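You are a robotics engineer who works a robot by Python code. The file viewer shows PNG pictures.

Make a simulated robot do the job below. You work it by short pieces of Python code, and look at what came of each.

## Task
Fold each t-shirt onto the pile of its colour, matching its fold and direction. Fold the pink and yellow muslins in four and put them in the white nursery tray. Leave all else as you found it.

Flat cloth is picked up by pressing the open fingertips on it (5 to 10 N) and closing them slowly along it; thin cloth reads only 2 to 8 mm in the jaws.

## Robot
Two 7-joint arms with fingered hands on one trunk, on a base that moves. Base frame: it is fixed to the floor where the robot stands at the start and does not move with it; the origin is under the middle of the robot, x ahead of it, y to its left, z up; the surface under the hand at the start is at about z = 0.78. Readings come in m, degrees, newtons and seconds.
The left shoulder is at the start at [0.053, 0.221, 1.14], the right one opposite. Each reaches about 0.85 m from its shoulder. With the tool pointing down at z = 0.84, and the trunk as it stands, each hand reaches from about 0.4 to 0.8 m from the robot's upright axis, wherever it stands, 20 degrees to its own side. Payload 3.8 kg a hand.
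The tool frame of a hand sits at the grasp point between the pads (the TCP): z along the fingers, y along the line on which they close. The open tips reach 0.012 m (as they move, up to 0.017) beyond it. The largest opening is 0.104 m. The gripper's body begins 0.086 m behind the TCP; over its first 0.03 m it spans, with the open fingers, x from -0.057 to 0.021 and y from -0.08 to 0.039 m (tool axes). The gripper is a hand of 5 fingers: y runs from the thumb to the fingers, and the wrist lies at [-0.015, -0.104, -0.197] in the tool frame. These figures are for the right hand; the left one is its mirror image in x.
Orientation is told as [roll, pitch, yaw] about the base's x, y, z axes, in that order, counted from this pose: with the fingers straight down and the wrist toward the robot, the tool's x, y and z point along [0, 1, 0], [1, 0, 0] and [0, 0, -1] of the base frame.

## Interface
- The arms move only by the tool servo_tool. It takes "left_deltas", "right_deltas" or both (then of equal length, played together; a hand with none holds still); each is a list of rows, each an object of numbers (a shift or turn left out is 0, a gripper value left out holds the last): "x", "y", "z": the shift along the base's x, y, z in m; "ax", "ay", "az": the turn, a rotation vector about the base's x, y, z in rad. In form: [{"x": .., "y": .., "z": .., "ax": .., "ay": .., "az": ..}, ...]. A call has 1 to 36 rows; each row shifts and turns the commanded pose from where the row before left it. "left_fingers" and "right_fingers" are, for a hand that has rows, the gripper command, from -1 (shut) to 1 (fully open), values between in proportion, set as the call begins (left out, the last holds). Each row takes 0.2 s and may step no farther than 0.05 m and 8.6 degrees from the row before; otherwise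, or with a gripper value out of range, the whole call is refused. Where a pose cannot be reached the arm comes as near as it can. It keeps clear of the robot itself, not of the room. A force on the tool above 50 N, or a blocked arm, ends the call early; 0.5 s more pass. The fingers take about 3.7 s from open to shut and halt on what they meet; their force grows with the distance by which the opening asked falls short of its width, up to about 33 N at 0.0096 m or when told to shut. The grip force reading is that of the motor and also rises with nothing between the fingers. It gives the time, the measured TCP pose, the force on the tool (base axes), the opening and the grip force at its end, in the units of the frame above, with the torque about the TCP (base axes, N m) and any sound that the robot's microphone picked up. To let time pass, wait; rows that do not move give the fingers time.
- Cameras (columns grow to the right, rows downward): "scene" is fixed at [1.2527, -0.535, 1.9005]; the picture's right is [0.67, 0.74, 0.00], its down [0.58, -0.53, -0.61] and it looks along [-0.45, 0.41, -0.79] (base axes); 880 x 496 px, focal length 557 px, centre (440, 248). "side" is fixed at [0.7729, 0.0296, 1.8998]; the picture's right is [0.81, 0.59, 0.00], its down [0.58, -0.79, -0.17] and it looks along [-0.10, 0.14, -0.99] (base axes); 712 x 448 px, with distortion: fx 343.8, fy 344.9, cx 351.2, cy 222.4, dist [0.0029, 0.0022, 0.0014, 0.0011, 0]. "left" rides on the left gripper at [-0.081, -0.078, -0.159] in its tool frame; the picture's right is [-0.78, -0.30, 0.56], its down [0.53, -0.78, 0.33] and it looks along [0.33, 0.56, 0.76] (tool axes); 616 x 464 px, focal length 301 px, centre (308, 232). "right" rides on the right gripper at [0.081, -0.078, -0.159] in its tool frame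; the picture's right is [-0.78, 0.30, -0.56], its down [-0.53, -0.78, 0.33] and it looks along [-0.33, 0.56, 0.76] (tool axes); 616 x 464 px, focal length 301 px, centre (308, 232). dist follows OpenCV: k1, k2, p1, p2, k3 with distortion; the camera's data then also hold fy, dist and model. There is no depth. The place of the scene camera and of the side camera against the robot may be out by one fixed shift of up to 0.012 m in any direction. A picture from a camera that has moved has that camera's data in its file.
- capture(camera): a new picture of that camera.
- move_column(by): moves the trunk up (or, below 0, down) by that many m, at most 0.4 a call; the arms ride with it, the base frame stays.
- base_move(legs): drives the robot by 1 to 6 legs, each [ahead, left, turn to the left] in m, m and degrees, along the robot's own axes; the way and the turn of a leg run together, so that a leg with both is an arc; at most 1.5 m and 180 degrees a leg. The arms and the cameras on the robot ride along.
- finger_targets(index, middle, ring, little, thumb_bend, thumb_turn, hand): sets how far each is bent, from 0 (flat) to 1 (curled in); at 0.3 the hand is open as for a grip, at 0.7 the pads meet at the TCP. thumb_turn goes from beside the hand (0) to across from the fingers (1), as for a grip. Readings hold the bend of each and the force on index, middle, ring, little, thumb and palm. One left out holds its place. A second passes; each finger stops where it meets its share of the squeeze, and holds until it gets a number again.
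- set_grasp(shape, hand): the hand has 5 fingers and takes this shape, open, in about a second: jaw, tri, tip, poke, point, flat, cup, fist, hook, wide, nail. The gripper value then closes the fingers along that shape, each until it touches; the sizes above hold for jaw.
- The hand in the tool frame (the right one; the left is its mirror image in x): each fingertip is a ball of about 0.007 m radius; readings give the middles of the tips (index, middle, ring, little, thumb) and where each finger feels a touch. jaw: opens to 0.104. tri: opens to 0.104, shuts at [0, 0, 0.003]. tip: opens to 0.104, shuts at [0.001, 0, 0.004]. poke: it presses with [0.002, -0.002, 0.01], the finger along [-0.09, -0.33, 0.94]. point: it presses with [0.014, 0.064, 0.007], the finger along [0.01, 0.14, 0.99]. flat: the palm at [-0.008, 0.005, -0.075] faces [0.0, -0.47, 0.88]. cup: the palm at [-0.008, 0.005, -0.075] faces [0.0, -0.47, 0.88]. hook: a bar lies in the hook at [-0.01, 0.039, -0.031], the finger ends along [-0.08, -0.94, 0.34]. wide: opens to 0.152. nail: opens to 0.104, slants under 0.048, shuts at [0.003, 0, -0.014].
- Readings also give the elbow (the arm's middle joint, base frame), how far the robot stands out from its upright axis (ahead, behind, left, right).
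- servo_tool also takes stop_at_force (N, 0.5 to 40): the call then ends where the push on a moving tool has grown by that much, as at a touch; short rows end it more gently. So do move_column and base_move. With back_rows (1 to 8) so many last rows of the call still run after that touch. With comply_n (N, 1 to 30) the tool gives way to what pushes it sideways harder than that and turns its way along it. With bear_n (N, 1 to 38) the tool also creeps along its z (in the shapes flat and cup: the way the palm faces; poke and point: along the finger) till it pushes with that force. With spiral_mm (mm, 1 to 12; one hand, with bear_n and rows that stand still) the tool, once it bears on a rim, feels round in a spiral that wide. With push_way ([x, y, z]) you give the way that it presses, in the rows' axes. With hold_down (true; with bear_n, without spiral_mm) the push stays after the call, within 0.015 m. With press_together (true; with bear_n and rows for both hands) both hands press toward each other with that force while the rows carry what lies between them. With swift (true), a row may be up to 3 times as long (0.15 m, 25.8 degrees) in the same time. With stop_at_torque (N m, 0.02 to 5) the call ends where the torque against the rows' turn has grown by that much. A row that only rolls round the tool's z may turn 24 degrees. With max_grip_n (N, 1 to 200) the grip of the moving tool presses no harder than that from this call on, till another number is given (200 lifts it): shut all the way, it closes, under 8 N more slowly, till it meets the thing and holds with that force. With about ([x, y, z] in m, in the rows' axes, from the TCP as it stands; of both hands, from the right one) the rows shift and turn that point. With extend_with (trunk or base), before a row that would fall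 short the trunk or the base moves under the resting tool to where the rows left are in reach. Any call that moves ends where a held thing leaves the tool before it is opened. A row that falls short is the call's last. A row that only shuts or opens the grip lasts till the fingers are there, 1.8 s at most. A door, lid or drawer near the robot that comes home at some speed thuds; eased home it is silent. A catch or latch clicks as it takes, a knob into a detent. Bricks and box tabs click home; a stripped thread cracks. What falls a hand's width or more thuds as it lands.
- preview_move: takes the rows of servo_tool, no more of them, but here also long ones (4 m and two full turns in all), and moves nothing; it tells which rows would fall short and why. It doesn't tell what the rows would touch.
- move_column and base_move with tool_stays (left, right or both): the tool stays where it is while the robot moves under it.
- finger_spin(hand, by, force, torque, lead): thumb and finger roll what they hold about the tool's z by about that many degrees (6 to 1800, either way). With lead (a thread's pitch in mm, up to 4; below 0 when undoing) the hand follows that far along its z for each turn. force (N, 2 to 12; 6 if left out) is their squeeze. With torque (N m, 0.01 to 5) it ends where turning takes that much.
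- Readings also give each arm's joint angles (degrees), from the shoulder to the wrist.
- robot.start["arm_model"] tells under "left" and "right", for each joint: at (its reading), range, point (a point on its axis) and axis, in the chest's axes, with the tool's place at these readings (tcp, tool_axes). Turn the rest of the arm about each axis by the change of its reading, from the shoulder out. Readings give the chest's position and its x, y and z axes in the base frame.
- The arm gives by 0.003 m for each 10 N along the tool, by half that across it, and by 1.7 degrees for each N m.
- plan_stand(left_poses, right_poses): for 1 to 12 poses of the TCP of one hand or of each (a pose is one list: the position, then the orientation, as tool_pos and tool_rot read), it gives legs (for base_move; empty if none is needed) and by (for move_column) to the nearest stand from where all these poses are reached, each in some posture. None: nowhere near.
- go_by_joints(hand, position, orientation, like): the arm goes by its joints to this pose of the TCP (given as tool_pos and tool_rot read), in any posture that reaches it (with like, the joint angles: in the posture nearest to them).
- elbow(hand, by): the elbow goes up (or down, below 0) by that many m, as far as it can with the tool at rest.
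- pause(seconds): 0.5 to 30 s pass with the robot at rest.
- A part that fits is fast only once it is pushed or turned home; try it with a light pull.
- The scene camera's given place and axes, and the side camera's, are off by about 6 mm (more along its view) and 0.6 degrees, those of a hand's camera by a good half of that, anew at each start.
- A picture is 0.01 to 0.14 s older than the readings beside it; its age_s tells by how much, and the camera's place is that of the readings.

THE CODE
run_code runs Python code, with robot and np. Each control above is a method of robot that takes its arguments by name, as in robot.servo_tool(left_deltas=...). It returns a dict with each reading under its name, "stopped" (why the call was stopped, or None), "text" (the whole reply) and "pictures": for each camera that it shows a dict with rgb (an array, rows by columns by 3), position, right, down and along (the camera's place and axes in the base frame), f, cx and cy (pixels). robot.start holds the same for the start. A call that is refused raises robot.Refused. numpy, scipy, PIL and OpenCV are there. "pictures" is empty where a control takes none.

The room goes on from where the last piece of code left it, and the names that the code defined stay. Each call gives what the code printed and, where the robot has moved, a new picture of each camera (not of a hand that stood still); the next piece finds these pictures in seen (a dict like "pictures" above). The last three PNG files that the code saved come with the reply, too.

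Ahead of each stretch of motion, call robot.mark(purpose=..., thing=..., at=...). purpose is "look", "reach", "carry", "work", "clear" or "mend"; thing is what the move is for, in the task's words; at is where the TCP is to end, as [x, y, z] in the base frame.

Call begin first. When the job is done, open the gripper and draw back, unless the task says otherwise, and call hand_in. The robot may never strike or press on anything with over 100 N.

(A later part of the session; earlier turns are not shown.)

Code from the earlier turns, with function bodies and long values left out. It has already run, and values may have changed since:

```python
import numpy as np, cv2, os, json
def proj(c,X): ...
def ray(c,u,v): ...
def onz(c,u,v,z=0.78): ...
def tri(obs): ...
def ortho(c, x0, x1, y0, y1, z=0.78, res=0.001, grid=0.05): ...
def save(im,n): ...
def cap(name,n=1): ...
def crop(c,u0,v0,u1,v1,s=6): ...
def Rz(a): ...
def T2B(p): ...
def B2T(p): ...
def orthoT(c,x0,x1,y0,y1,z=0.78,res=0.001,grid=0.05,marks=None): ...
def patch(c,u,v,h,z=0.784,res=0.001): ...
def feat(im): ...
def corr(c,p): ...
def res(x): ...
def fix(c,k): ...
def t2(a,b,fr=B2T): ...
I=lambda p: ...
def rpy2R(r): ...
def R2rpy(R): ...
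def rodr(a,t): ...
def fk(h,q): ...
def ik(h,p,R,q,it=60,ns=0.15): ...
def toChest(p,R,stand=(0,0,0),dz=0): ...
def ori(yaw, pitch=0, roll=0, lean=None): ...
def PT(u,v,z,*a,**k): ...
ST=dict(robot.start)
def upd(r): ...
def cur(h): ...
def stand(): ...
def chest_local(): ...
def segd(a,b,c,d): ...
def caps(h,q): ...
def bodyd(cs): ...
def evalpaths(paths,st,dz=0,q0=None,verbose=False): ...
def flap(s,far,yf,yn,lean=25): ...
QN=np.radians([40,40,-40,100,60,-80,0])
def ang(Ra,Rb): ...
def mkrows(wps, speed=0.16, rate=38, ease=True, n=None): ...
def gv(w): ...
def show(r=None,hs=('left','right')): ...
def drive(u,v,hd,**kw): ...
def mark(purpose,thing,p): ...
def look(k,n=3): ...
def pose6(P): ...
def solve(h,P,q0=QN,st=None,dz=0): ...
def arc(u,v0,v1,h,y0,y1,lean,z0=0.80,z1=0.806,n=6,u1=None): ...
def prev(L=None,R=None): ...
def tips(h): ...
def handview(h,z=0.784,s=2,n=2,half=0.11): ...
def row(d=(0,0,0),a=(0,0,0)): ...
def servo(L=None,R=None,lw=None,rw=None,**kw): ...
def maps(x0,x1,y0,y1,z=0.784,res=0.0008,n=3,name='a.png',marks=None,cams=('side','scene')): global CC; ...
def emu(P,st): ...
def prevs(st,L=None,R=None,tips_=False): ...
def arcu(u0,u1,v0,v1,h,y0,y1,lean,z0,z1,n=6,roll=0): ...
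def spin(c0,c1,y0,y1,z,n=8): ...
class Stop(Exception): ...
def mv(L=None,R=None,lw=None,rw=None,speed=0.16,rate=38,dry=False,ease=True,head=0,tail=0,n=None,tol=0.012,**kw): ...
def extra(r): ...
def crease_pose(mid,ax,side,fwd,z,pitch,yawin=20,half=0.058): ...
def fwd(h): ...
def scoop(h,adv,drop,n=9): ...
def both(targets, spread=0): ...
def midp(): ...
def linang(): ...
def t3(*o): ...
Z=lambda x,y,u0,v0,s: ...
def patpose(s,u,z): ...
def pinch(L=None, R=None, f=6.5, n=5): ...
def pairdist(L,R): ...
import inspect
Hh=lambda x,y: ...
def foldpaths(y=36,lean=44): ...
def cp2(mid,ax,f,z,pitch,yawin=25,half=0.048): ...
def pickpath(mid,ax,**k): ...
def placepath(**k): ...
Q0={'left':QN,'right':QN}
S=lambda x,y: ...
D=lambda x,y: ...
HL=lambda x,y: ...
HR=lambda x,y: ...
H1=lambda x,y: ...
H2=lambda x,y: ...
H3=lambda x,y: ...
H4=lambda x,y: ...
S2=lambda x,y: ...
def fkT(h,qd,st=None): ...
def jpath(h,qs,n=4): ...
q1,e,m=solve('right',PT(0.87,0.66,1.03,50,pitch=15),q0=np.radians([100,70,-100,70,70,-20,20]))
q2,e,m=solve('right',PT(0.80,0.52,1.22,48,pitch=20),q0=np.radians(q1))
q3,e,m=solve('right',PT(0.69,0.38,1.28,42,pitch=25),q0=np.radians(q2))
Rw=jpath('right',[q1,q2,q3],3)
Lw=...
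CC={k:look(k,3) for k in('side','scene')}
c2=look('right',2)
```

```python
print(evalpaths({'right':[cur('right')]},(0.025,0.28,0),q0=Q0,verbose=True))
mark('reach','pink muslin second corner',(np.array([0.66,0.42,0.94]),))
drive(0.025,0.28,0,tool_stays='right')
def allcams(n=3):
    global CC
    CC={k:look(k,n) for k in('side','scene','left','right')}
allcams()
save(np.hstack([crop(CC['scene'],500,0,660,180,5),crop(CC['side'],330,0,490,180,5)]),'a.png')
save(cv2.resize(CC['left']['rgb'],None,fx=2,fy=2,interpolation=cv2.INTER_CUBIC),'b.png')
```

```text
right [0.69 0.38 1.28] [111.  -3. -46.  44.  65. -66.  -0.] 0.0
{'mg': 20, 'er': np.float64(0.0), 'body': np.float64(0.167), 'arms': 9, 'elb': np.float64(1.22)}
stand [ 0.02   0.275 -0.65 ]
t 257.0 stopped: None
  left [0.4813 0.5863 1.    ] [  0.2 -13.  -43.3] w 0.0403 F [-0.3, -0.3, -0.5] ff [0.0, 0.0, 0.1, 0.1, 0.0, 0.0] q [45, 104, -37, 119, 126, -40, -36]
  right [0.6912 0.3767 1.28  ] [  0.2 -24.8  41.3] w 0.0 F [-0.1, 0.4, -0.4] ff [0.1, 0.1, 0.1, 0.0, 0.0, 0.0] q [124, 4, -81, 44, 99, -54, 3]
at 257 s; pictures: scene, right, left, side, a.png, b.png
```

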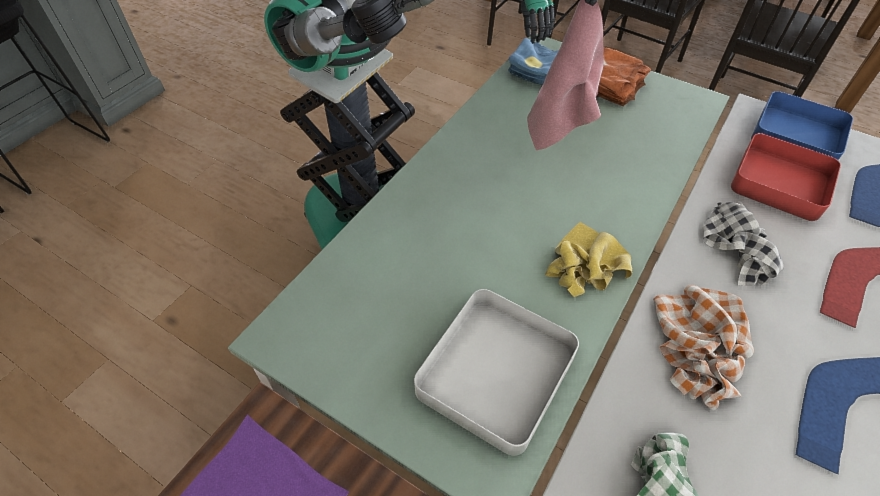

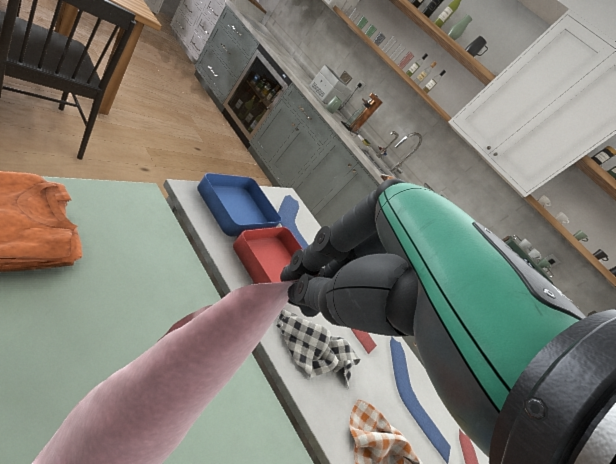

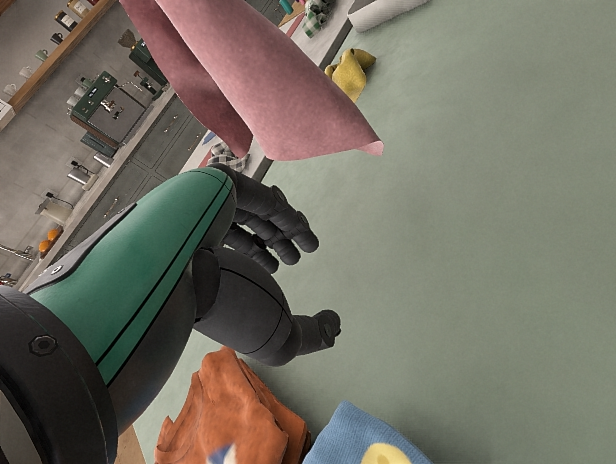

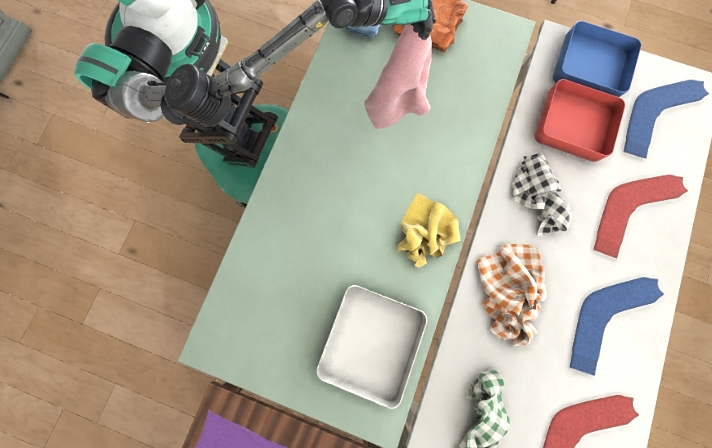

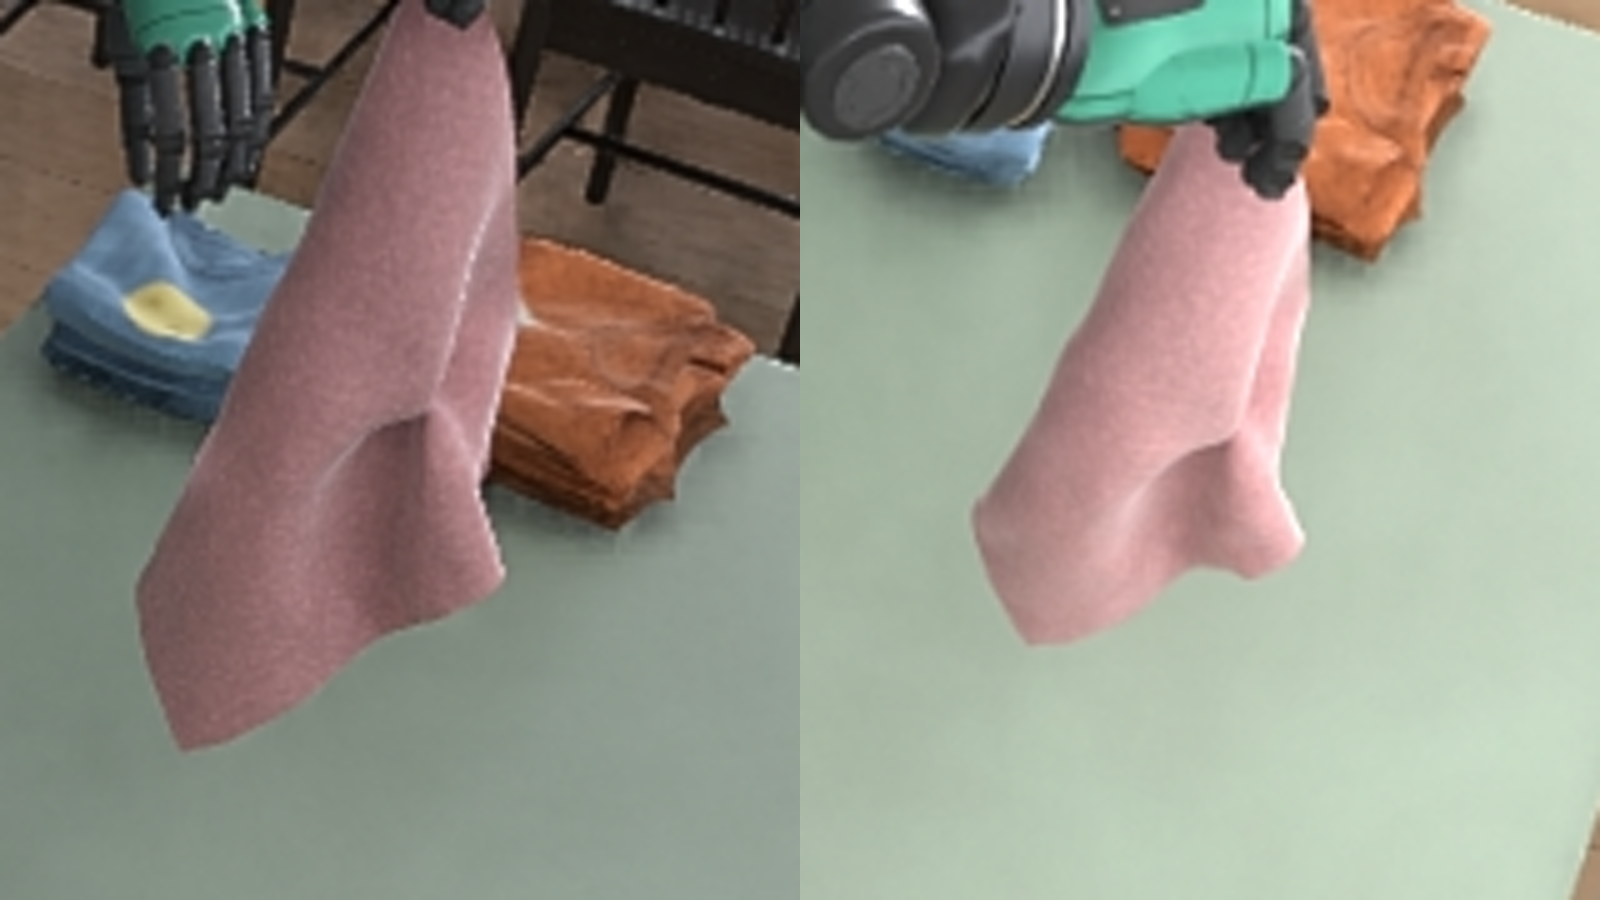

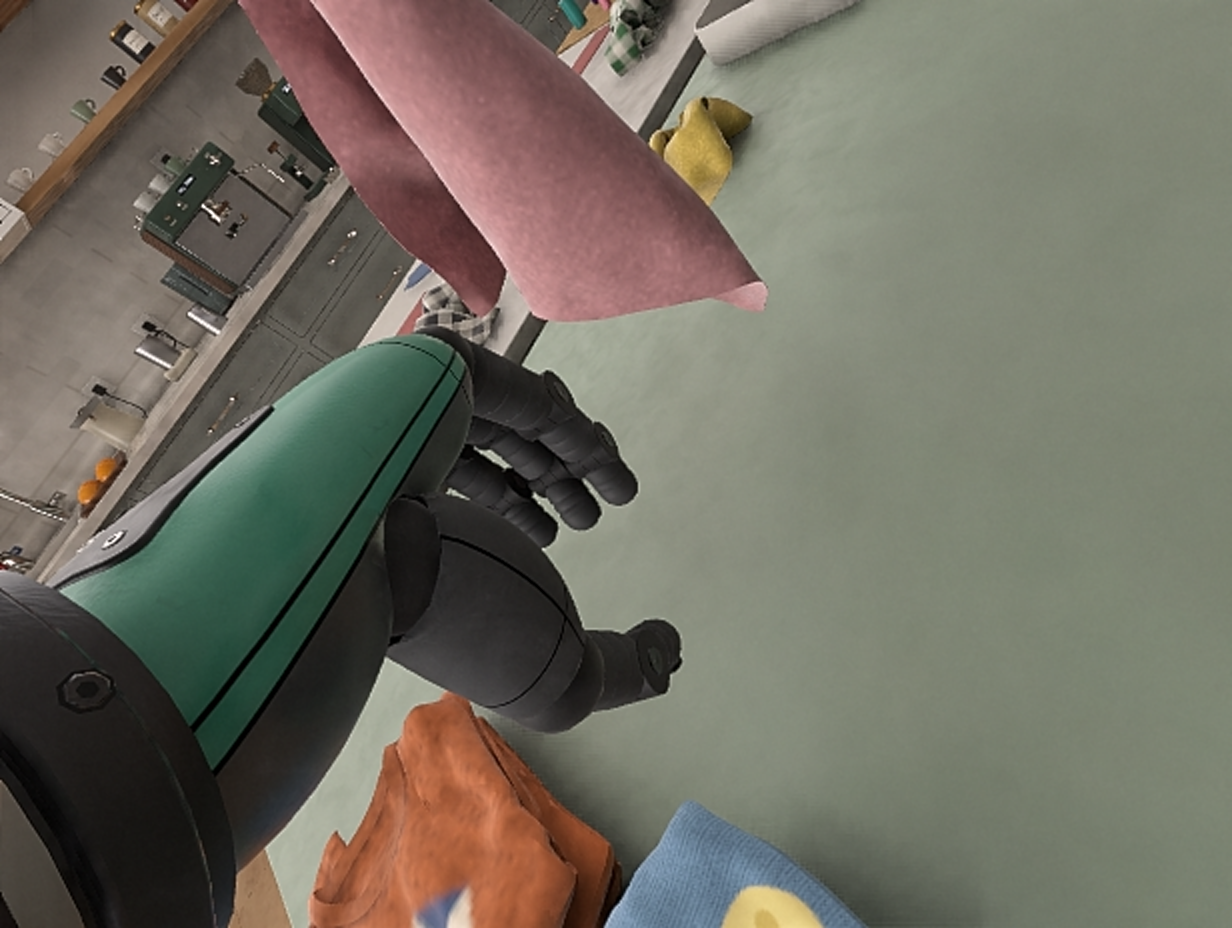

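```python
sc,sd,cl,cr=CC['scene'],CC['side'],CC['left'],CC['right']
S=lambda x,y:(sc,*Z(x,y,500,0,5));D=lambda x,y:(sd,*Z(x-800,y,330,0,5));HL=lambda x,y:(cl,*Z(x,y,0,0,2))
print('side corner');C1=t3(S(432,405),D(1236,438))
print('its top edge');t3(S(492,215),D(1292,240));t3(S(462,295),D(1265,310))
print('its low edge');t3(S(375,430),D(1195,452));t3(S(312,520),D(1135,500))
print('bottom');Cb=t3(S(183,750),D(1030,645));t3(S(183,750),D(1030,645),HL(760,310));t3(S(183,750),D(1030,645),HL(715,298))
print('left kink');t3(S(137,595),D(974,512));t3(S(137,595),D(974,512),HL(765,285))
print('right lobe');t3(S(503,575),D(1303,540));t3(S(503,575),D(1303,540),HL(485,315))
g=cur('right')[0];print(g,np.linalg.norm(C1-g),np.linalg.norm(Cb-g))
print(proj(cl,T2B(C1))*2,proj(cl,T2B(Cb))*2,proj(cr,T2B(C1)))
```

```text
side corner
[0.738 0.365 1.069] [[0.2, -0.0], [-0.2, 0.1]]
its top edge
[0.729 0.432 1.137] [[1.0, -0.2], [-0.9, 0.3]]
[0.727 0.418 1.099] [[1.0, -0.2], [-0.9, 0.2]]
its low edge
[0.717 0.36  1.05 ] [[1.4, -0.1], [-1.3, 0.3]]
[0.692 0.361 0.984] [[0.9, -0.1], [-0.8, 0.2]]
bottom
[0.653 0.328 0.829] [[0.1, 0.0], [-0.0, 0.0]]
[0.652 0.331 0.826] [[0.0, 0.4], [-0.1, -0.3], [-0.1, -0.2]]
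[0.663 0.326 0.844] [[3.6, -2.2], [2.9, -0.4], [12.7, -3.6]]
left kink
[0.593 0.376 0.881] [[0.1, 0.0], [-0.1, 0.0]]
[0.595 0.369 0.89 ] [[-0.1, -0.8], [-0.3, 0.9], [-0.9, 1.1]]
right lobe
[0.793 0.375 0.98 ] [[0.2, -0.0], [-0.2, 0.1]]
[0.794 0.416 0.947] [[3.6, 1.8], [2.0, -6.3], [11.3, -5.5]]
[0.69121086 0.37665293 1.28      ] 0.2161987608229898 0.4548948824944221
[455.29415673 111.74398238] [757.55758493 303.55990007] [208.6622457 393.0202808]
at 257 s; pictures: none, as the robot has not moved
```

```python
def HS(p,psi,roll,s=1,pitch=0):
    # handshake pose: jaws close horizontally along psi; wrist leans to the hand's own side (s=+1 left)
    a=np.radians(psi+90*s);return PT(*p,psi,pitch=pitch,lean=(np.cos(a),np.sin(a),roll))
Lw=[HS((0.55,0.54,1.0),-20,22,pitch=6),HS((0.635,0.43,0.99),10,48)]
Lg=[HS((0.66,0.31,0.95),10,48)]
Rw=[PT(0.63,0.32,1.28,44,pitch=27),PT(0.56,0.27,1.28,48,pitch=30)]
rows,poses=mkrows({'left':[cur('left')]+Lw+Lg,'right':[cur('right')]+Rw+Rw[-1:]},0.3,70)
print(evalpaths(poses,stand(),verbose=True))
prev(Lw+Lg,Rw+Rw[-1:])
```

```text
left [0.481 0.586 1.   ] [ 58. 101. -48. 119. 121. -43. -33.] 0.0
left [0.49  0.583 1.   ] [ 58.  98. -47. 117. 118. -44. -26.] 0.0
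left [0.508 0.572 1.   ] [ 57.  92. -44. 114. 112. -48. -14.] 0.0
left [0.527 0.559 1.   ] [ 58.  85. -43. 111. 106. -51.  -2.] 0.0
left [0.545 0.544 1.   ] [ 59.  79. -42. 108. 100. -55.  10.] 0.0
left [0.565 0.526 1.   ] [ 60.  74. -42. 106.  96. -54.  19.] 0.0
left [0.587 0.503 0.998] [ 60.  70. -43. 104.  91. -52.  30.] 0.0
left [0.609 0.477 0.996] [ 61.  65. -45. 103.  85. -49.  41.] 0.0
left [0.627 0.449 0.992] [ 61.  61. -46. 103.  77. -46.  54.] 0.0
left [0.639 0.42  0.988] [ 61.  56. -48. 102.  69. -45.  65.] 0.0
left [0.648 0.388 0.98 ] [ 62.  51. -50. 101.  63. -46.  69.] 0.0
left [0.655 0.354 0.968] [ 63.  45. -52.  99.  57. -46.  72.] 0.0
left [0.659 0.325 0.956] [ 63.  41. -53.  97.  52. -47.  75.] 0.0
left [0.66 0.31 0.95] [ 62.  38. -54.  96.  50. -47.  77.] 0.0
right [0.691 0.377 1.28 ] [120.   3. -70.  44.  88. -58.   3.] 0.0
right [0.683 0.368 1.28 ] [118.   6. -69.  50.  85. -58.   5.] 0.0
right [0.667 0.352 1.28 ] [117.  12. -67.  59.  84. -59.   9.] 0.0
right [0.65  0.337 1.28 ] [115.  17. -65.  67.  83. -60.  11.] 0.0
right [0.634 0.323 1.28 ] [113.  21. -64.  74.  82. -61.  13.] 0.0
right [0.616 0.31  1.28 ] [112.  25. -62.  80.  82. -62.  14.] 0.0
right [0.595 0.294 1.28 ] [110.  30. -60.  87.  83. -63.  15.] 0.0
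right [0.576 0.281 1.28 ] [109.  34. -58.  92.  84. -63.  16.] 0.0
right [0.563 0.272 1.28 ] [107.  36. -56.  96.  85. -63.  16.] 0.0
right [0.56 0.27 1.28] [107.  37. -55.  97.  85. -63.  16.] 0.0
right [0.56 0.27 1.28] [106.  37. -55.  97.  85. -64.  16.] 0.0
right [0.56 0.27 1.28] [106.  37. -55.  97.  85. -64.  16.] 0.0
right [0.56 0.27 1.28] [106.  36. -54.  97.  84. -64.  16.] 0.0
right [0.56 0.27 1.28] [106.  36. -54.  97.  84. -64.  16.] 0.0
{'mg': 25, 'er': np.float64(0.0), 'body': np.float64(0.157), 'arms': np.float64(0.153), 'elb': np.float64(1.01)}
every row is in reach
left fingertips at the last pose, as now bent (base frame): [[0.582, 0.477, 0.952], [0.578, 0.488, 0.939], [0.573, 0.5, 0.93], [0.566, 0.518, 0.927], [0.531, 0.458, 0.948]]
right fingertips at the last pose, as now bent (base frame): [[0.466, 0.42, 1.279], [0.477, 0.401, 1.276], [0.493, 0.395, 1.28], [0.505, 0.384, 1.291], [0.47, 0.409, 1.277]]
at 257 s; pictures: scene, side
```

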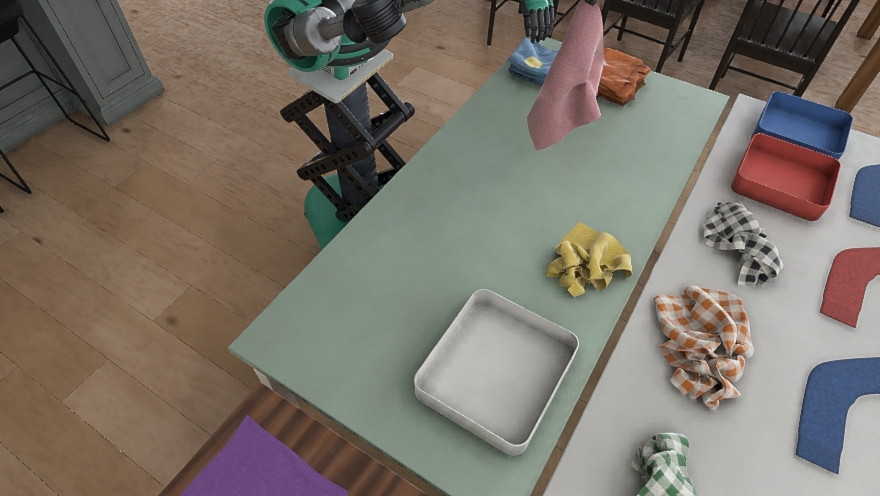

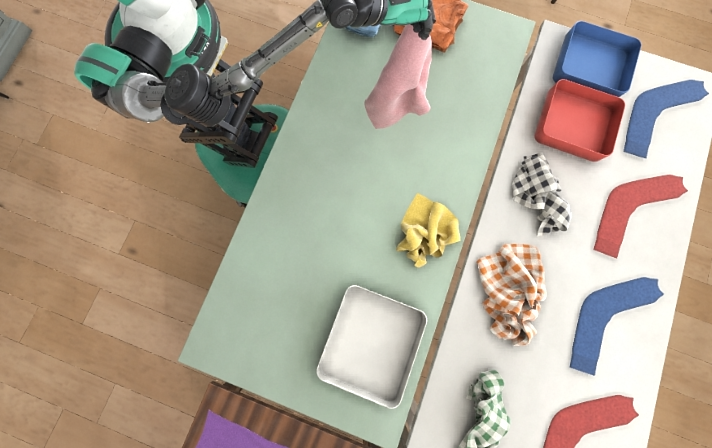

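```python
Lw=[HS((0.55,0.54,0.99),-20,22,pitch=6),HS((0.635,0.45,0.97),8,48)]
Rw=[PT(0.63,0.32,1.272,44,pitch=27),PT(0.56,0.27,1.262,48,pitch=30)]
mv(L=Lw,R=Rw,lw=0.04,speed=0.12,rate=30)
import time;time.sleep(2.5)
allcams(2)
save(np.hstack([crop(CC['scene'],440,0,620,200,5),crop(CC['side'],280,10,460,210,5)]),'a.png')
save(cv2.resize(CC['left']['rgb'],None,fx=2,fy=2,interpolation=cv2.INTER_CUBIC),'b.png')
```

```text
t 260.3 stopped: None
  left [0.635  0.4491 0.9704] [-48.2   0.    8.2] w 0.0403 F [-0.6, 0.4, 0.1] ff [0.0, 0.1, 0.0, 0.1, 0.0, 0.0] q [50, 55, -35, 100, 74, -48, 53]
  right [0.5598 0.2694 1.2628] [  0.3 -29.9  48. ] w 0.0 F [0.0, 0.2, -0.2] ff [0.0, 0.0, 0.0, 0.0, 0.1, 0.0] q [122, 44, -78, 99, 97, -49, 16]
at 264 s; pictures: scene, right, left, side, a.png, b.png
```

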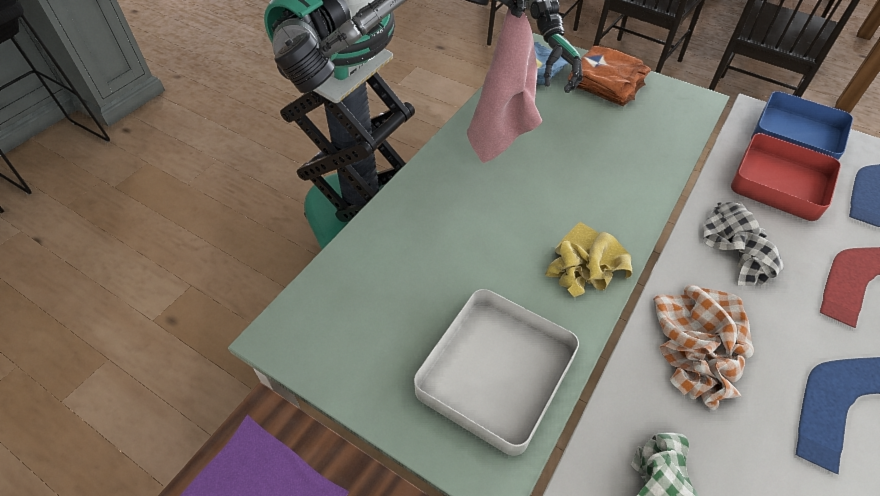

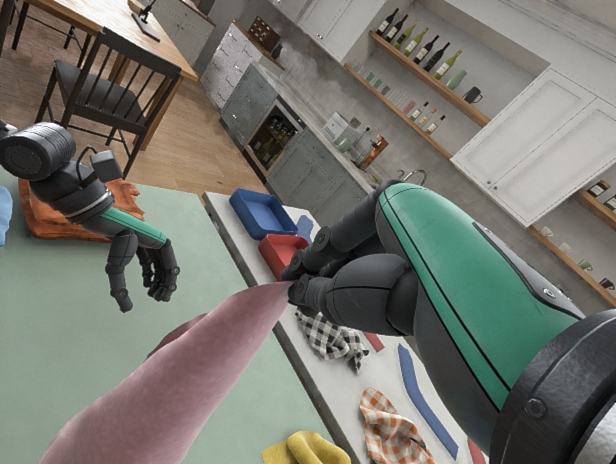

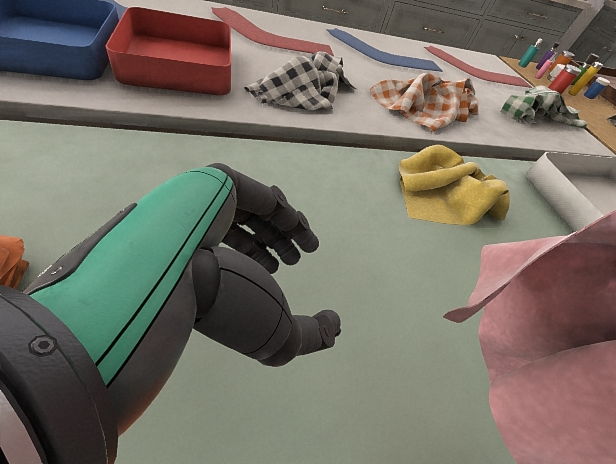

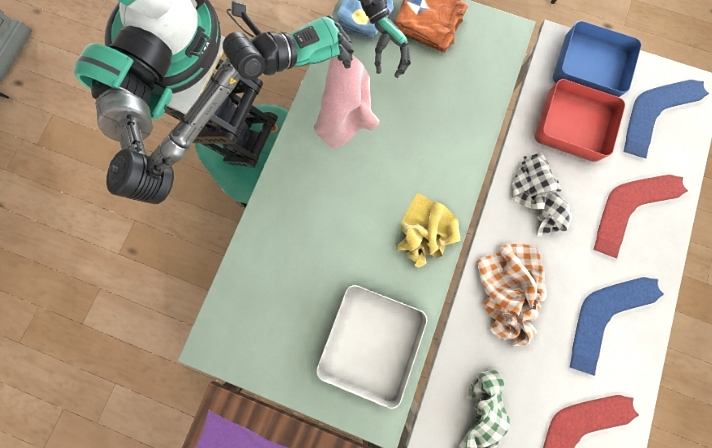

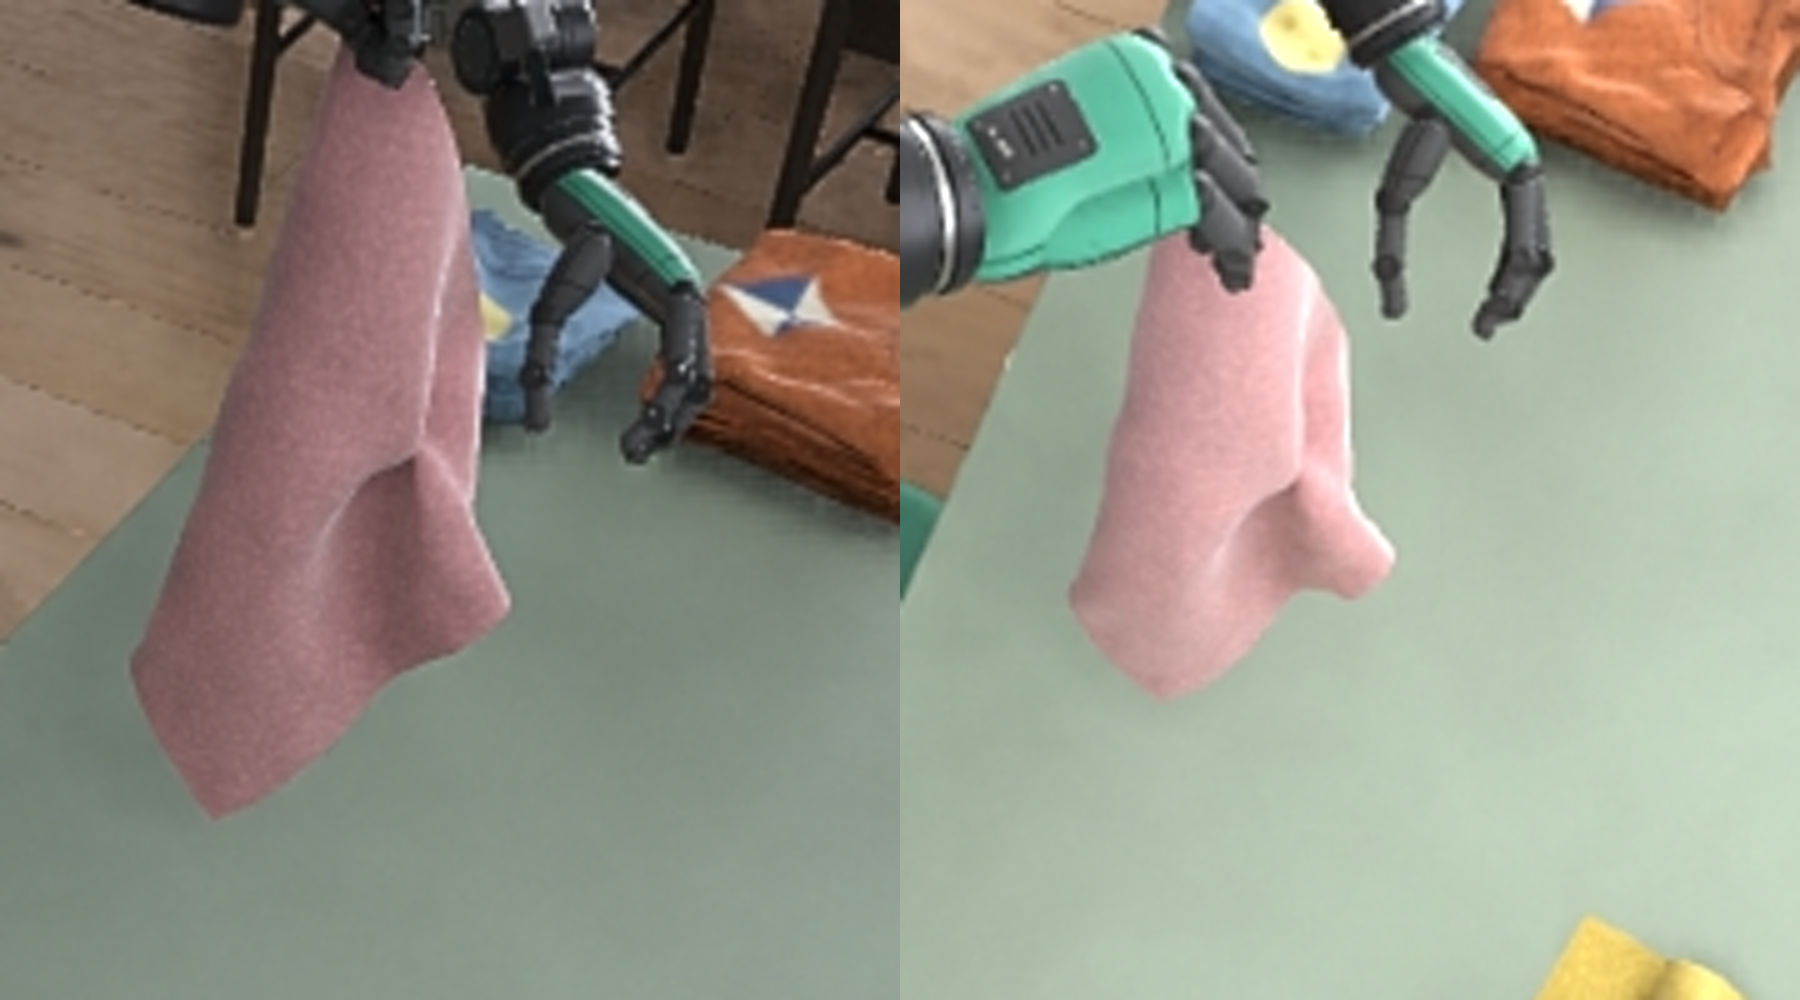

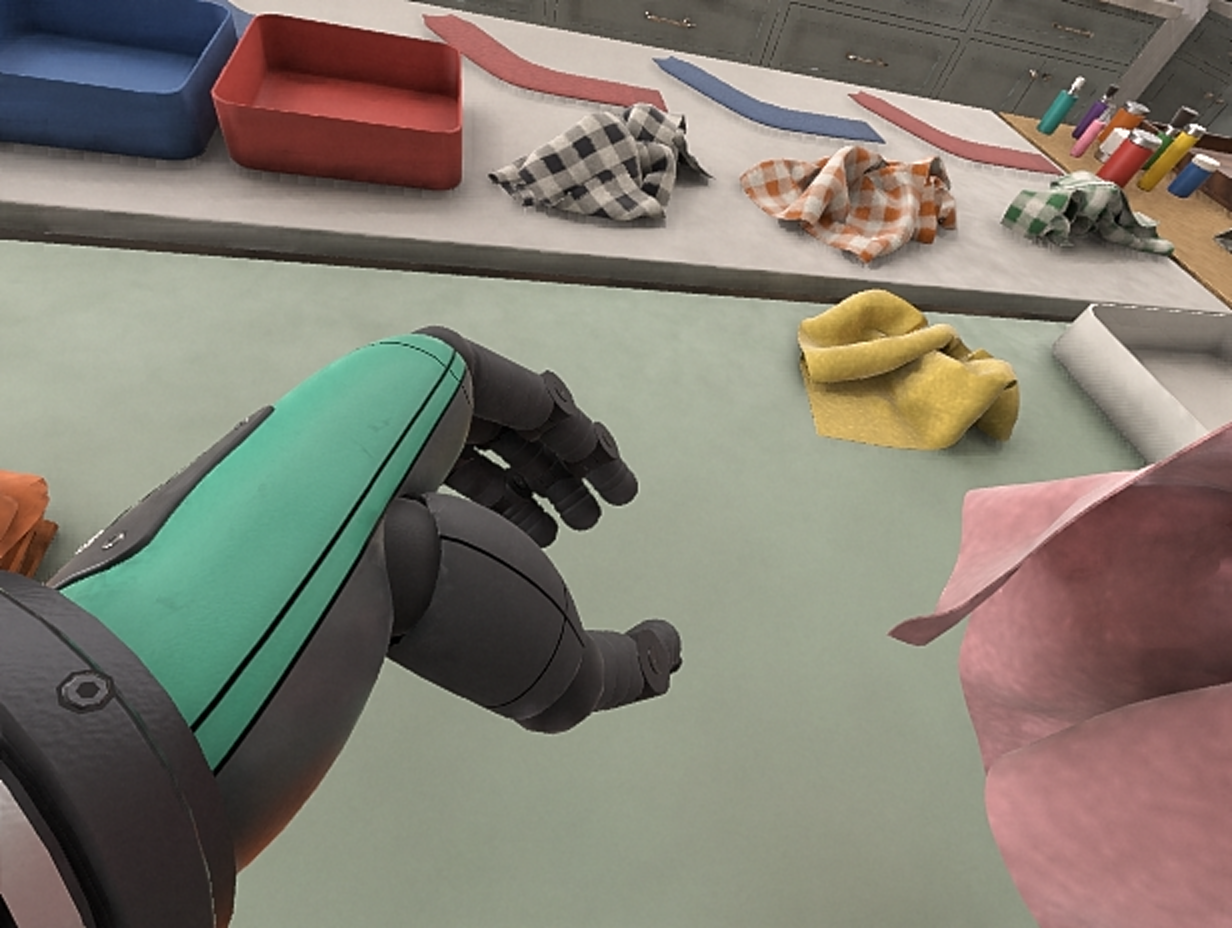

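```python
cl0=cl;g0=g.copy();sc,sd,cl,cr=CC['scene'],CC['side'],CC['left'],CC['right']
S=lambda x,y:(sc,*Z(x,y,440,0,5));D=lambda x,y:(sd,*Z(x-900,y,280,10,5));HL=lambda x,y:(cl,*Z(x,y,0,0,2))
g=cur('right')[0]
t3(S(508,603),D(1394,556),HL(966,492));t3(S(215,820),D(1165,700))
t3(S(482,370),D(1346,345))
def rayT(c,x,y):
    p,d=ray(c,x,y);return B2T(p),B2T(d)/np.linalg.norm(d)
p,d=rayT(*HL(889,634))
for t in(0.20,0.22,0.24,0.26,0.28,0.30,0.32):
    X=p+d*t;X0=Rz(np.radians(-6.7))@(X-g)+g0
    print(t,X.round(3),np.linalg.norm(X-g).round(3),(proj(cl0,T2B(X0))*2).round(),((proj(sc,T2B(X))-[440,0])*5).round(),((proj(sd,T2B(X))-[280,10])*5+[900,0]).round())
save(crop(cl,420,190,616,400,5),'a.png')
```

```text
[0.666 0.292 0.963] [[0.4, 0.1], [0.2, -0.1], [1.5, 1.5]]
[0.542 0.216 0.809] [[0.0, 0.0], [0.0, 0.0]]
[0.606 0.357 1.046] [[0.1, 0.0], [-0.1, 0.0]]
0.2 [0.602 0.378 0.986] 0.301 [437. 320.] [476. 443.] [1344.  370.]
0.22 [0.607 0.366 0.971] 0.311 [461. 320.] [471. 480.] [1344.  405.]
0.24 [0.612 0.354 0.956] 0.322 [484. 319.] [466. 518.] [1344.  439.]
0.26 [0.618 0.341 0.941] 0.335 [505. 318.] [461. 555.] [1343.  473.]
0.28 [0.623 0.329 0.926] 0.348 [524. 317.] [456. 593.] [1343.  505.]
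0.3 [0.628 0.317 0.911] 0.361 [543. 317.] [451. 630.] [1343.  537.]
0.32 [0.633 0.304 0.897] 0.375 [560. 316.] [446. 667.] [1343.  568.]
at 264 s; pictures: a.png
```

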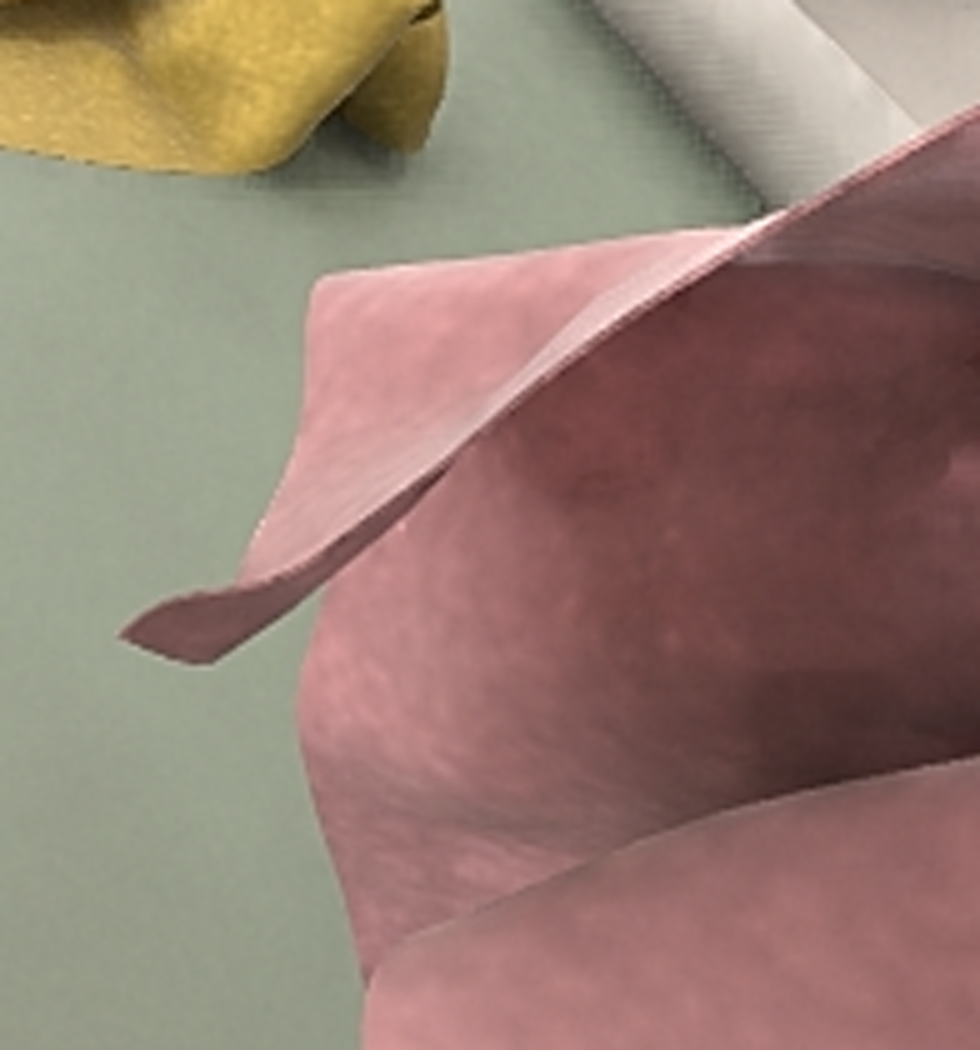

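```python
clA=cl
mv(L=[HS((0.618,0.388,0.976),8,58)],lw=0.036,speed=0.09)
cl=look('left',2);save(crop(cl,260,200,460,400,5),'a.png')
print((proj(cl,T2B([0.612,0.354,0.956]))-[260,200]+.5)*5,tips('left').round(3))
cr=look('right',2);save(crop(cr,60,220,300,464,4),'b.png')
```

```text
t 265.5 stopped: None
  left [0.6177 0.3883 0.9756] [-57.7  -0.1   8.1] w 0.0375 F [0.1, 0.3, -0.3] ff [0.1, 0.1, 0.0, 0.0, 0.0, 0.1] q [45, 51, -35, 106, 68, -41, 63]
[442.79142836 540.93471329] [[0.644 0.385 0.978]
 [0.642 0.394 0.965]
 [0.641 0.407 0.952]
 [0.642 0.425 0.946]
 [0.592 0.383 0.975]]
at 266 s; pictures: scene, left, side, a.png, b.png
```

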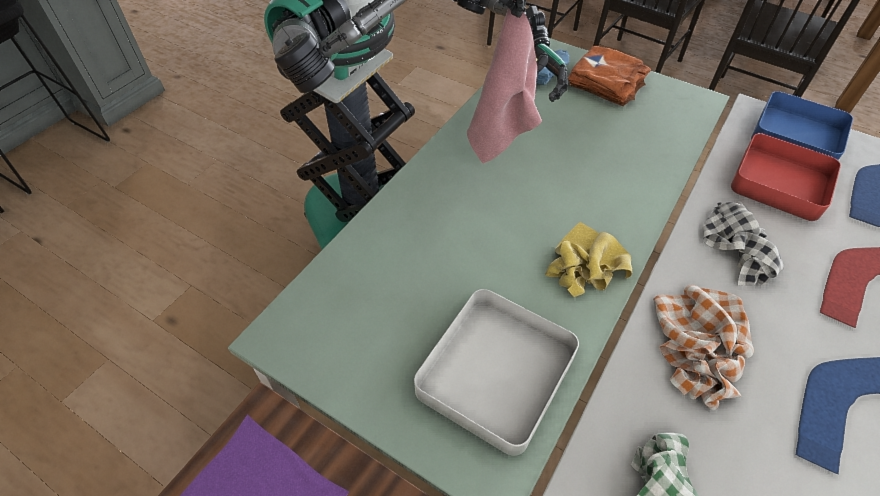

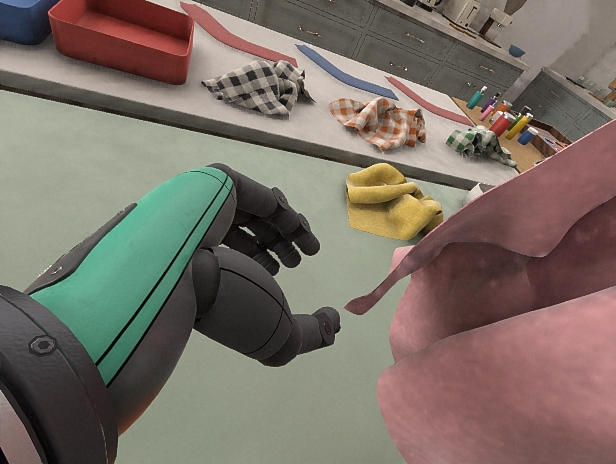

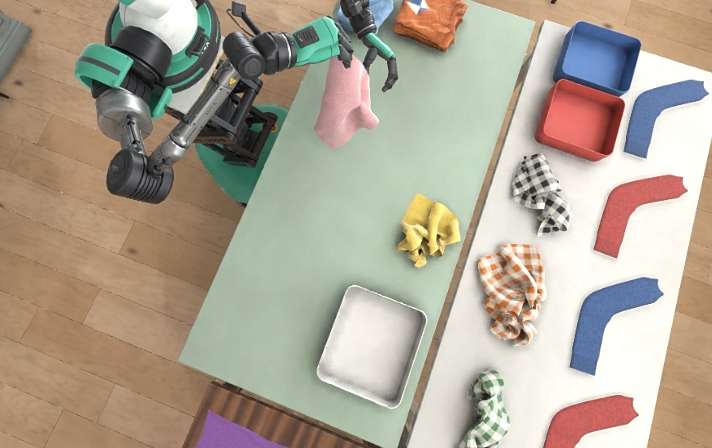

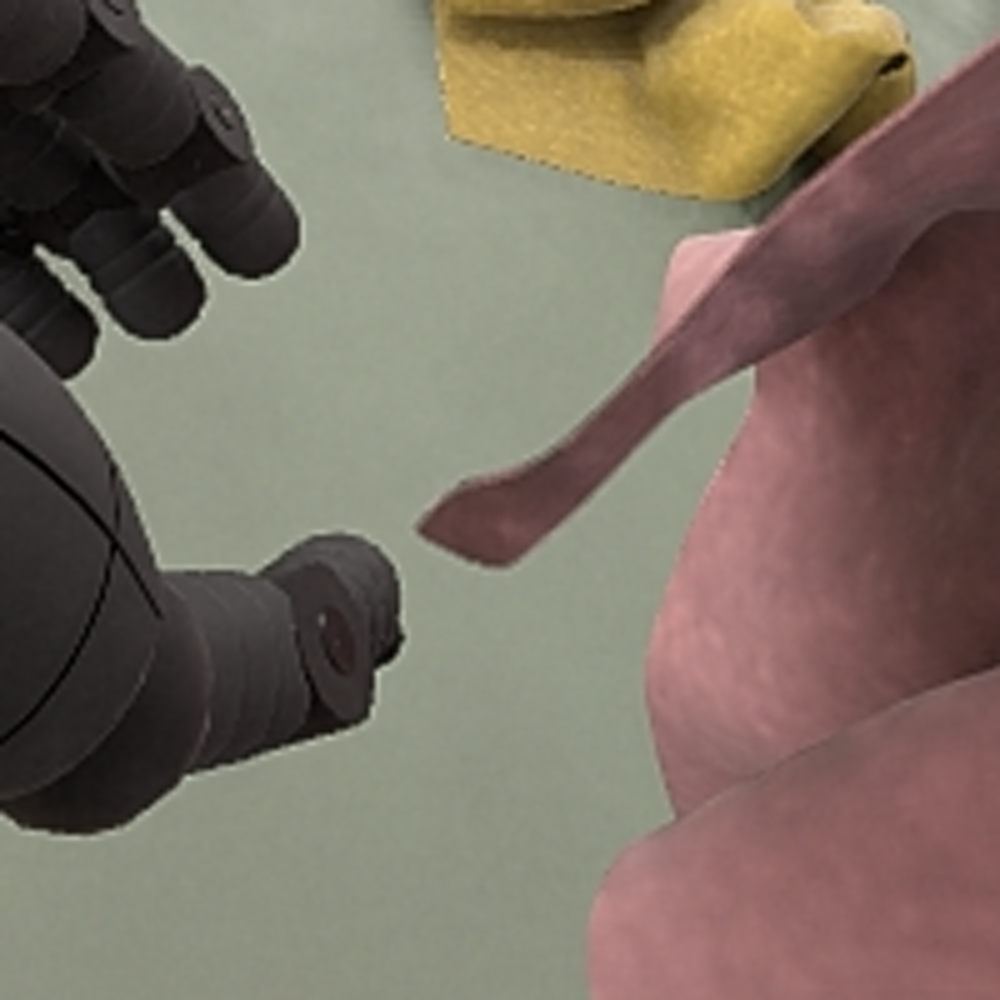

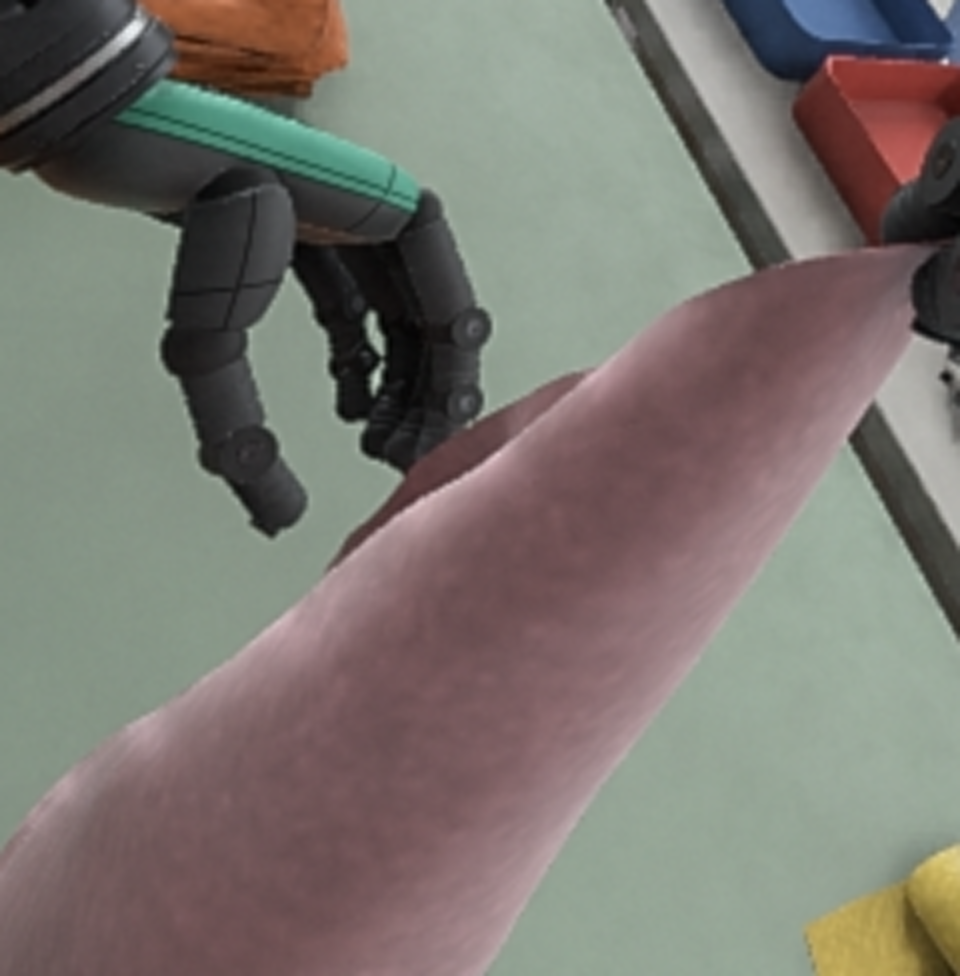

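```python
A_=lambda x,y:(clA,*Z(x,y,420,190,5));B_=lambda x,y:(cl,*Z(x,y,260,200,5))
tip=t3(A_(119,636),B_(415,527));t3(A_(210,663),B_(505,567));t3(A_(185,592),B_(465,482));t3(A_(315,280),B_(680,242))
print(np.linalg.norm(tip-g),B2T(clA['position']).round(3),B2T(cl['position']).round(3))
# edge seen from the right hand camera
for xy in((330,570),(420,462),(520,398)):
    p,d=rayT(cr,*Z(*xy,60,220,4));print([ (p+d*(z-p[2])/d[2]).round(3).tolist() for z in(0.97,1.0,1.03,1.06)])
```

```text
[0.607 0.367 0.971] [[-0.3, 0.5], [0.3, -0.5]]
[0.604 0.352 0.967] [[-0.4, 0.8], [0.5, -0.7]]
[0.607 0.367 0.984] [[-0.6, 1.0], [0.6, -1.0]]
[0.668 0.292 0.961] [[-0.8, 1.2], [0.8, -1.1]]
0.31139911775061835 [0.55  0.502 1.134] [0.529 0.467 1.127]
[[0.611, 0.364, 0.97], [0.595, 0.352, 1.0], [0.579, 0.341, 1.03], [0.563, 0.329, 1.06]]
[[0.651, 0.393, 0.97], [0.632, 0.379, 1.0], [0.613, 0.365, 1.03], [0.594, 0.351, 1.06]]
[[0.698, 0.409, 0.97], [0.675, 0.394, 1.0], [0.653, 0.379, 1.03], [0.63, 0.364, 1.06]]
at 266 s; pictures: none, as the robot has not moved
```

```python
mv(L=[HS((0.609,0.372,0.979),8,58),HS((0.607,0.349,0.979),8,58)],speed=0.06)
cl=look('left',2);save(crop(cl,240,190,440,390,5),'a.png')
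tip2=t3(A_(119,636),B_(415,527))
```

```text
t 267.0 stopped: None
  left [0.6073 0.3492 0.979 ] [-58.2   0.2   7.6] w 0.0375 F [-0.2, 0.5, 0.1] ff [0.0, 0.0, 0.1, 0.0, 0.0, 0.0] q [45, 47, -36, 109, 60, -43, 70]
[0.668 0.23  0.814] [[2.8, -4.8], [-3.2, 4.6]]
at 267 s; pictures: scene, left, side, a.png
```

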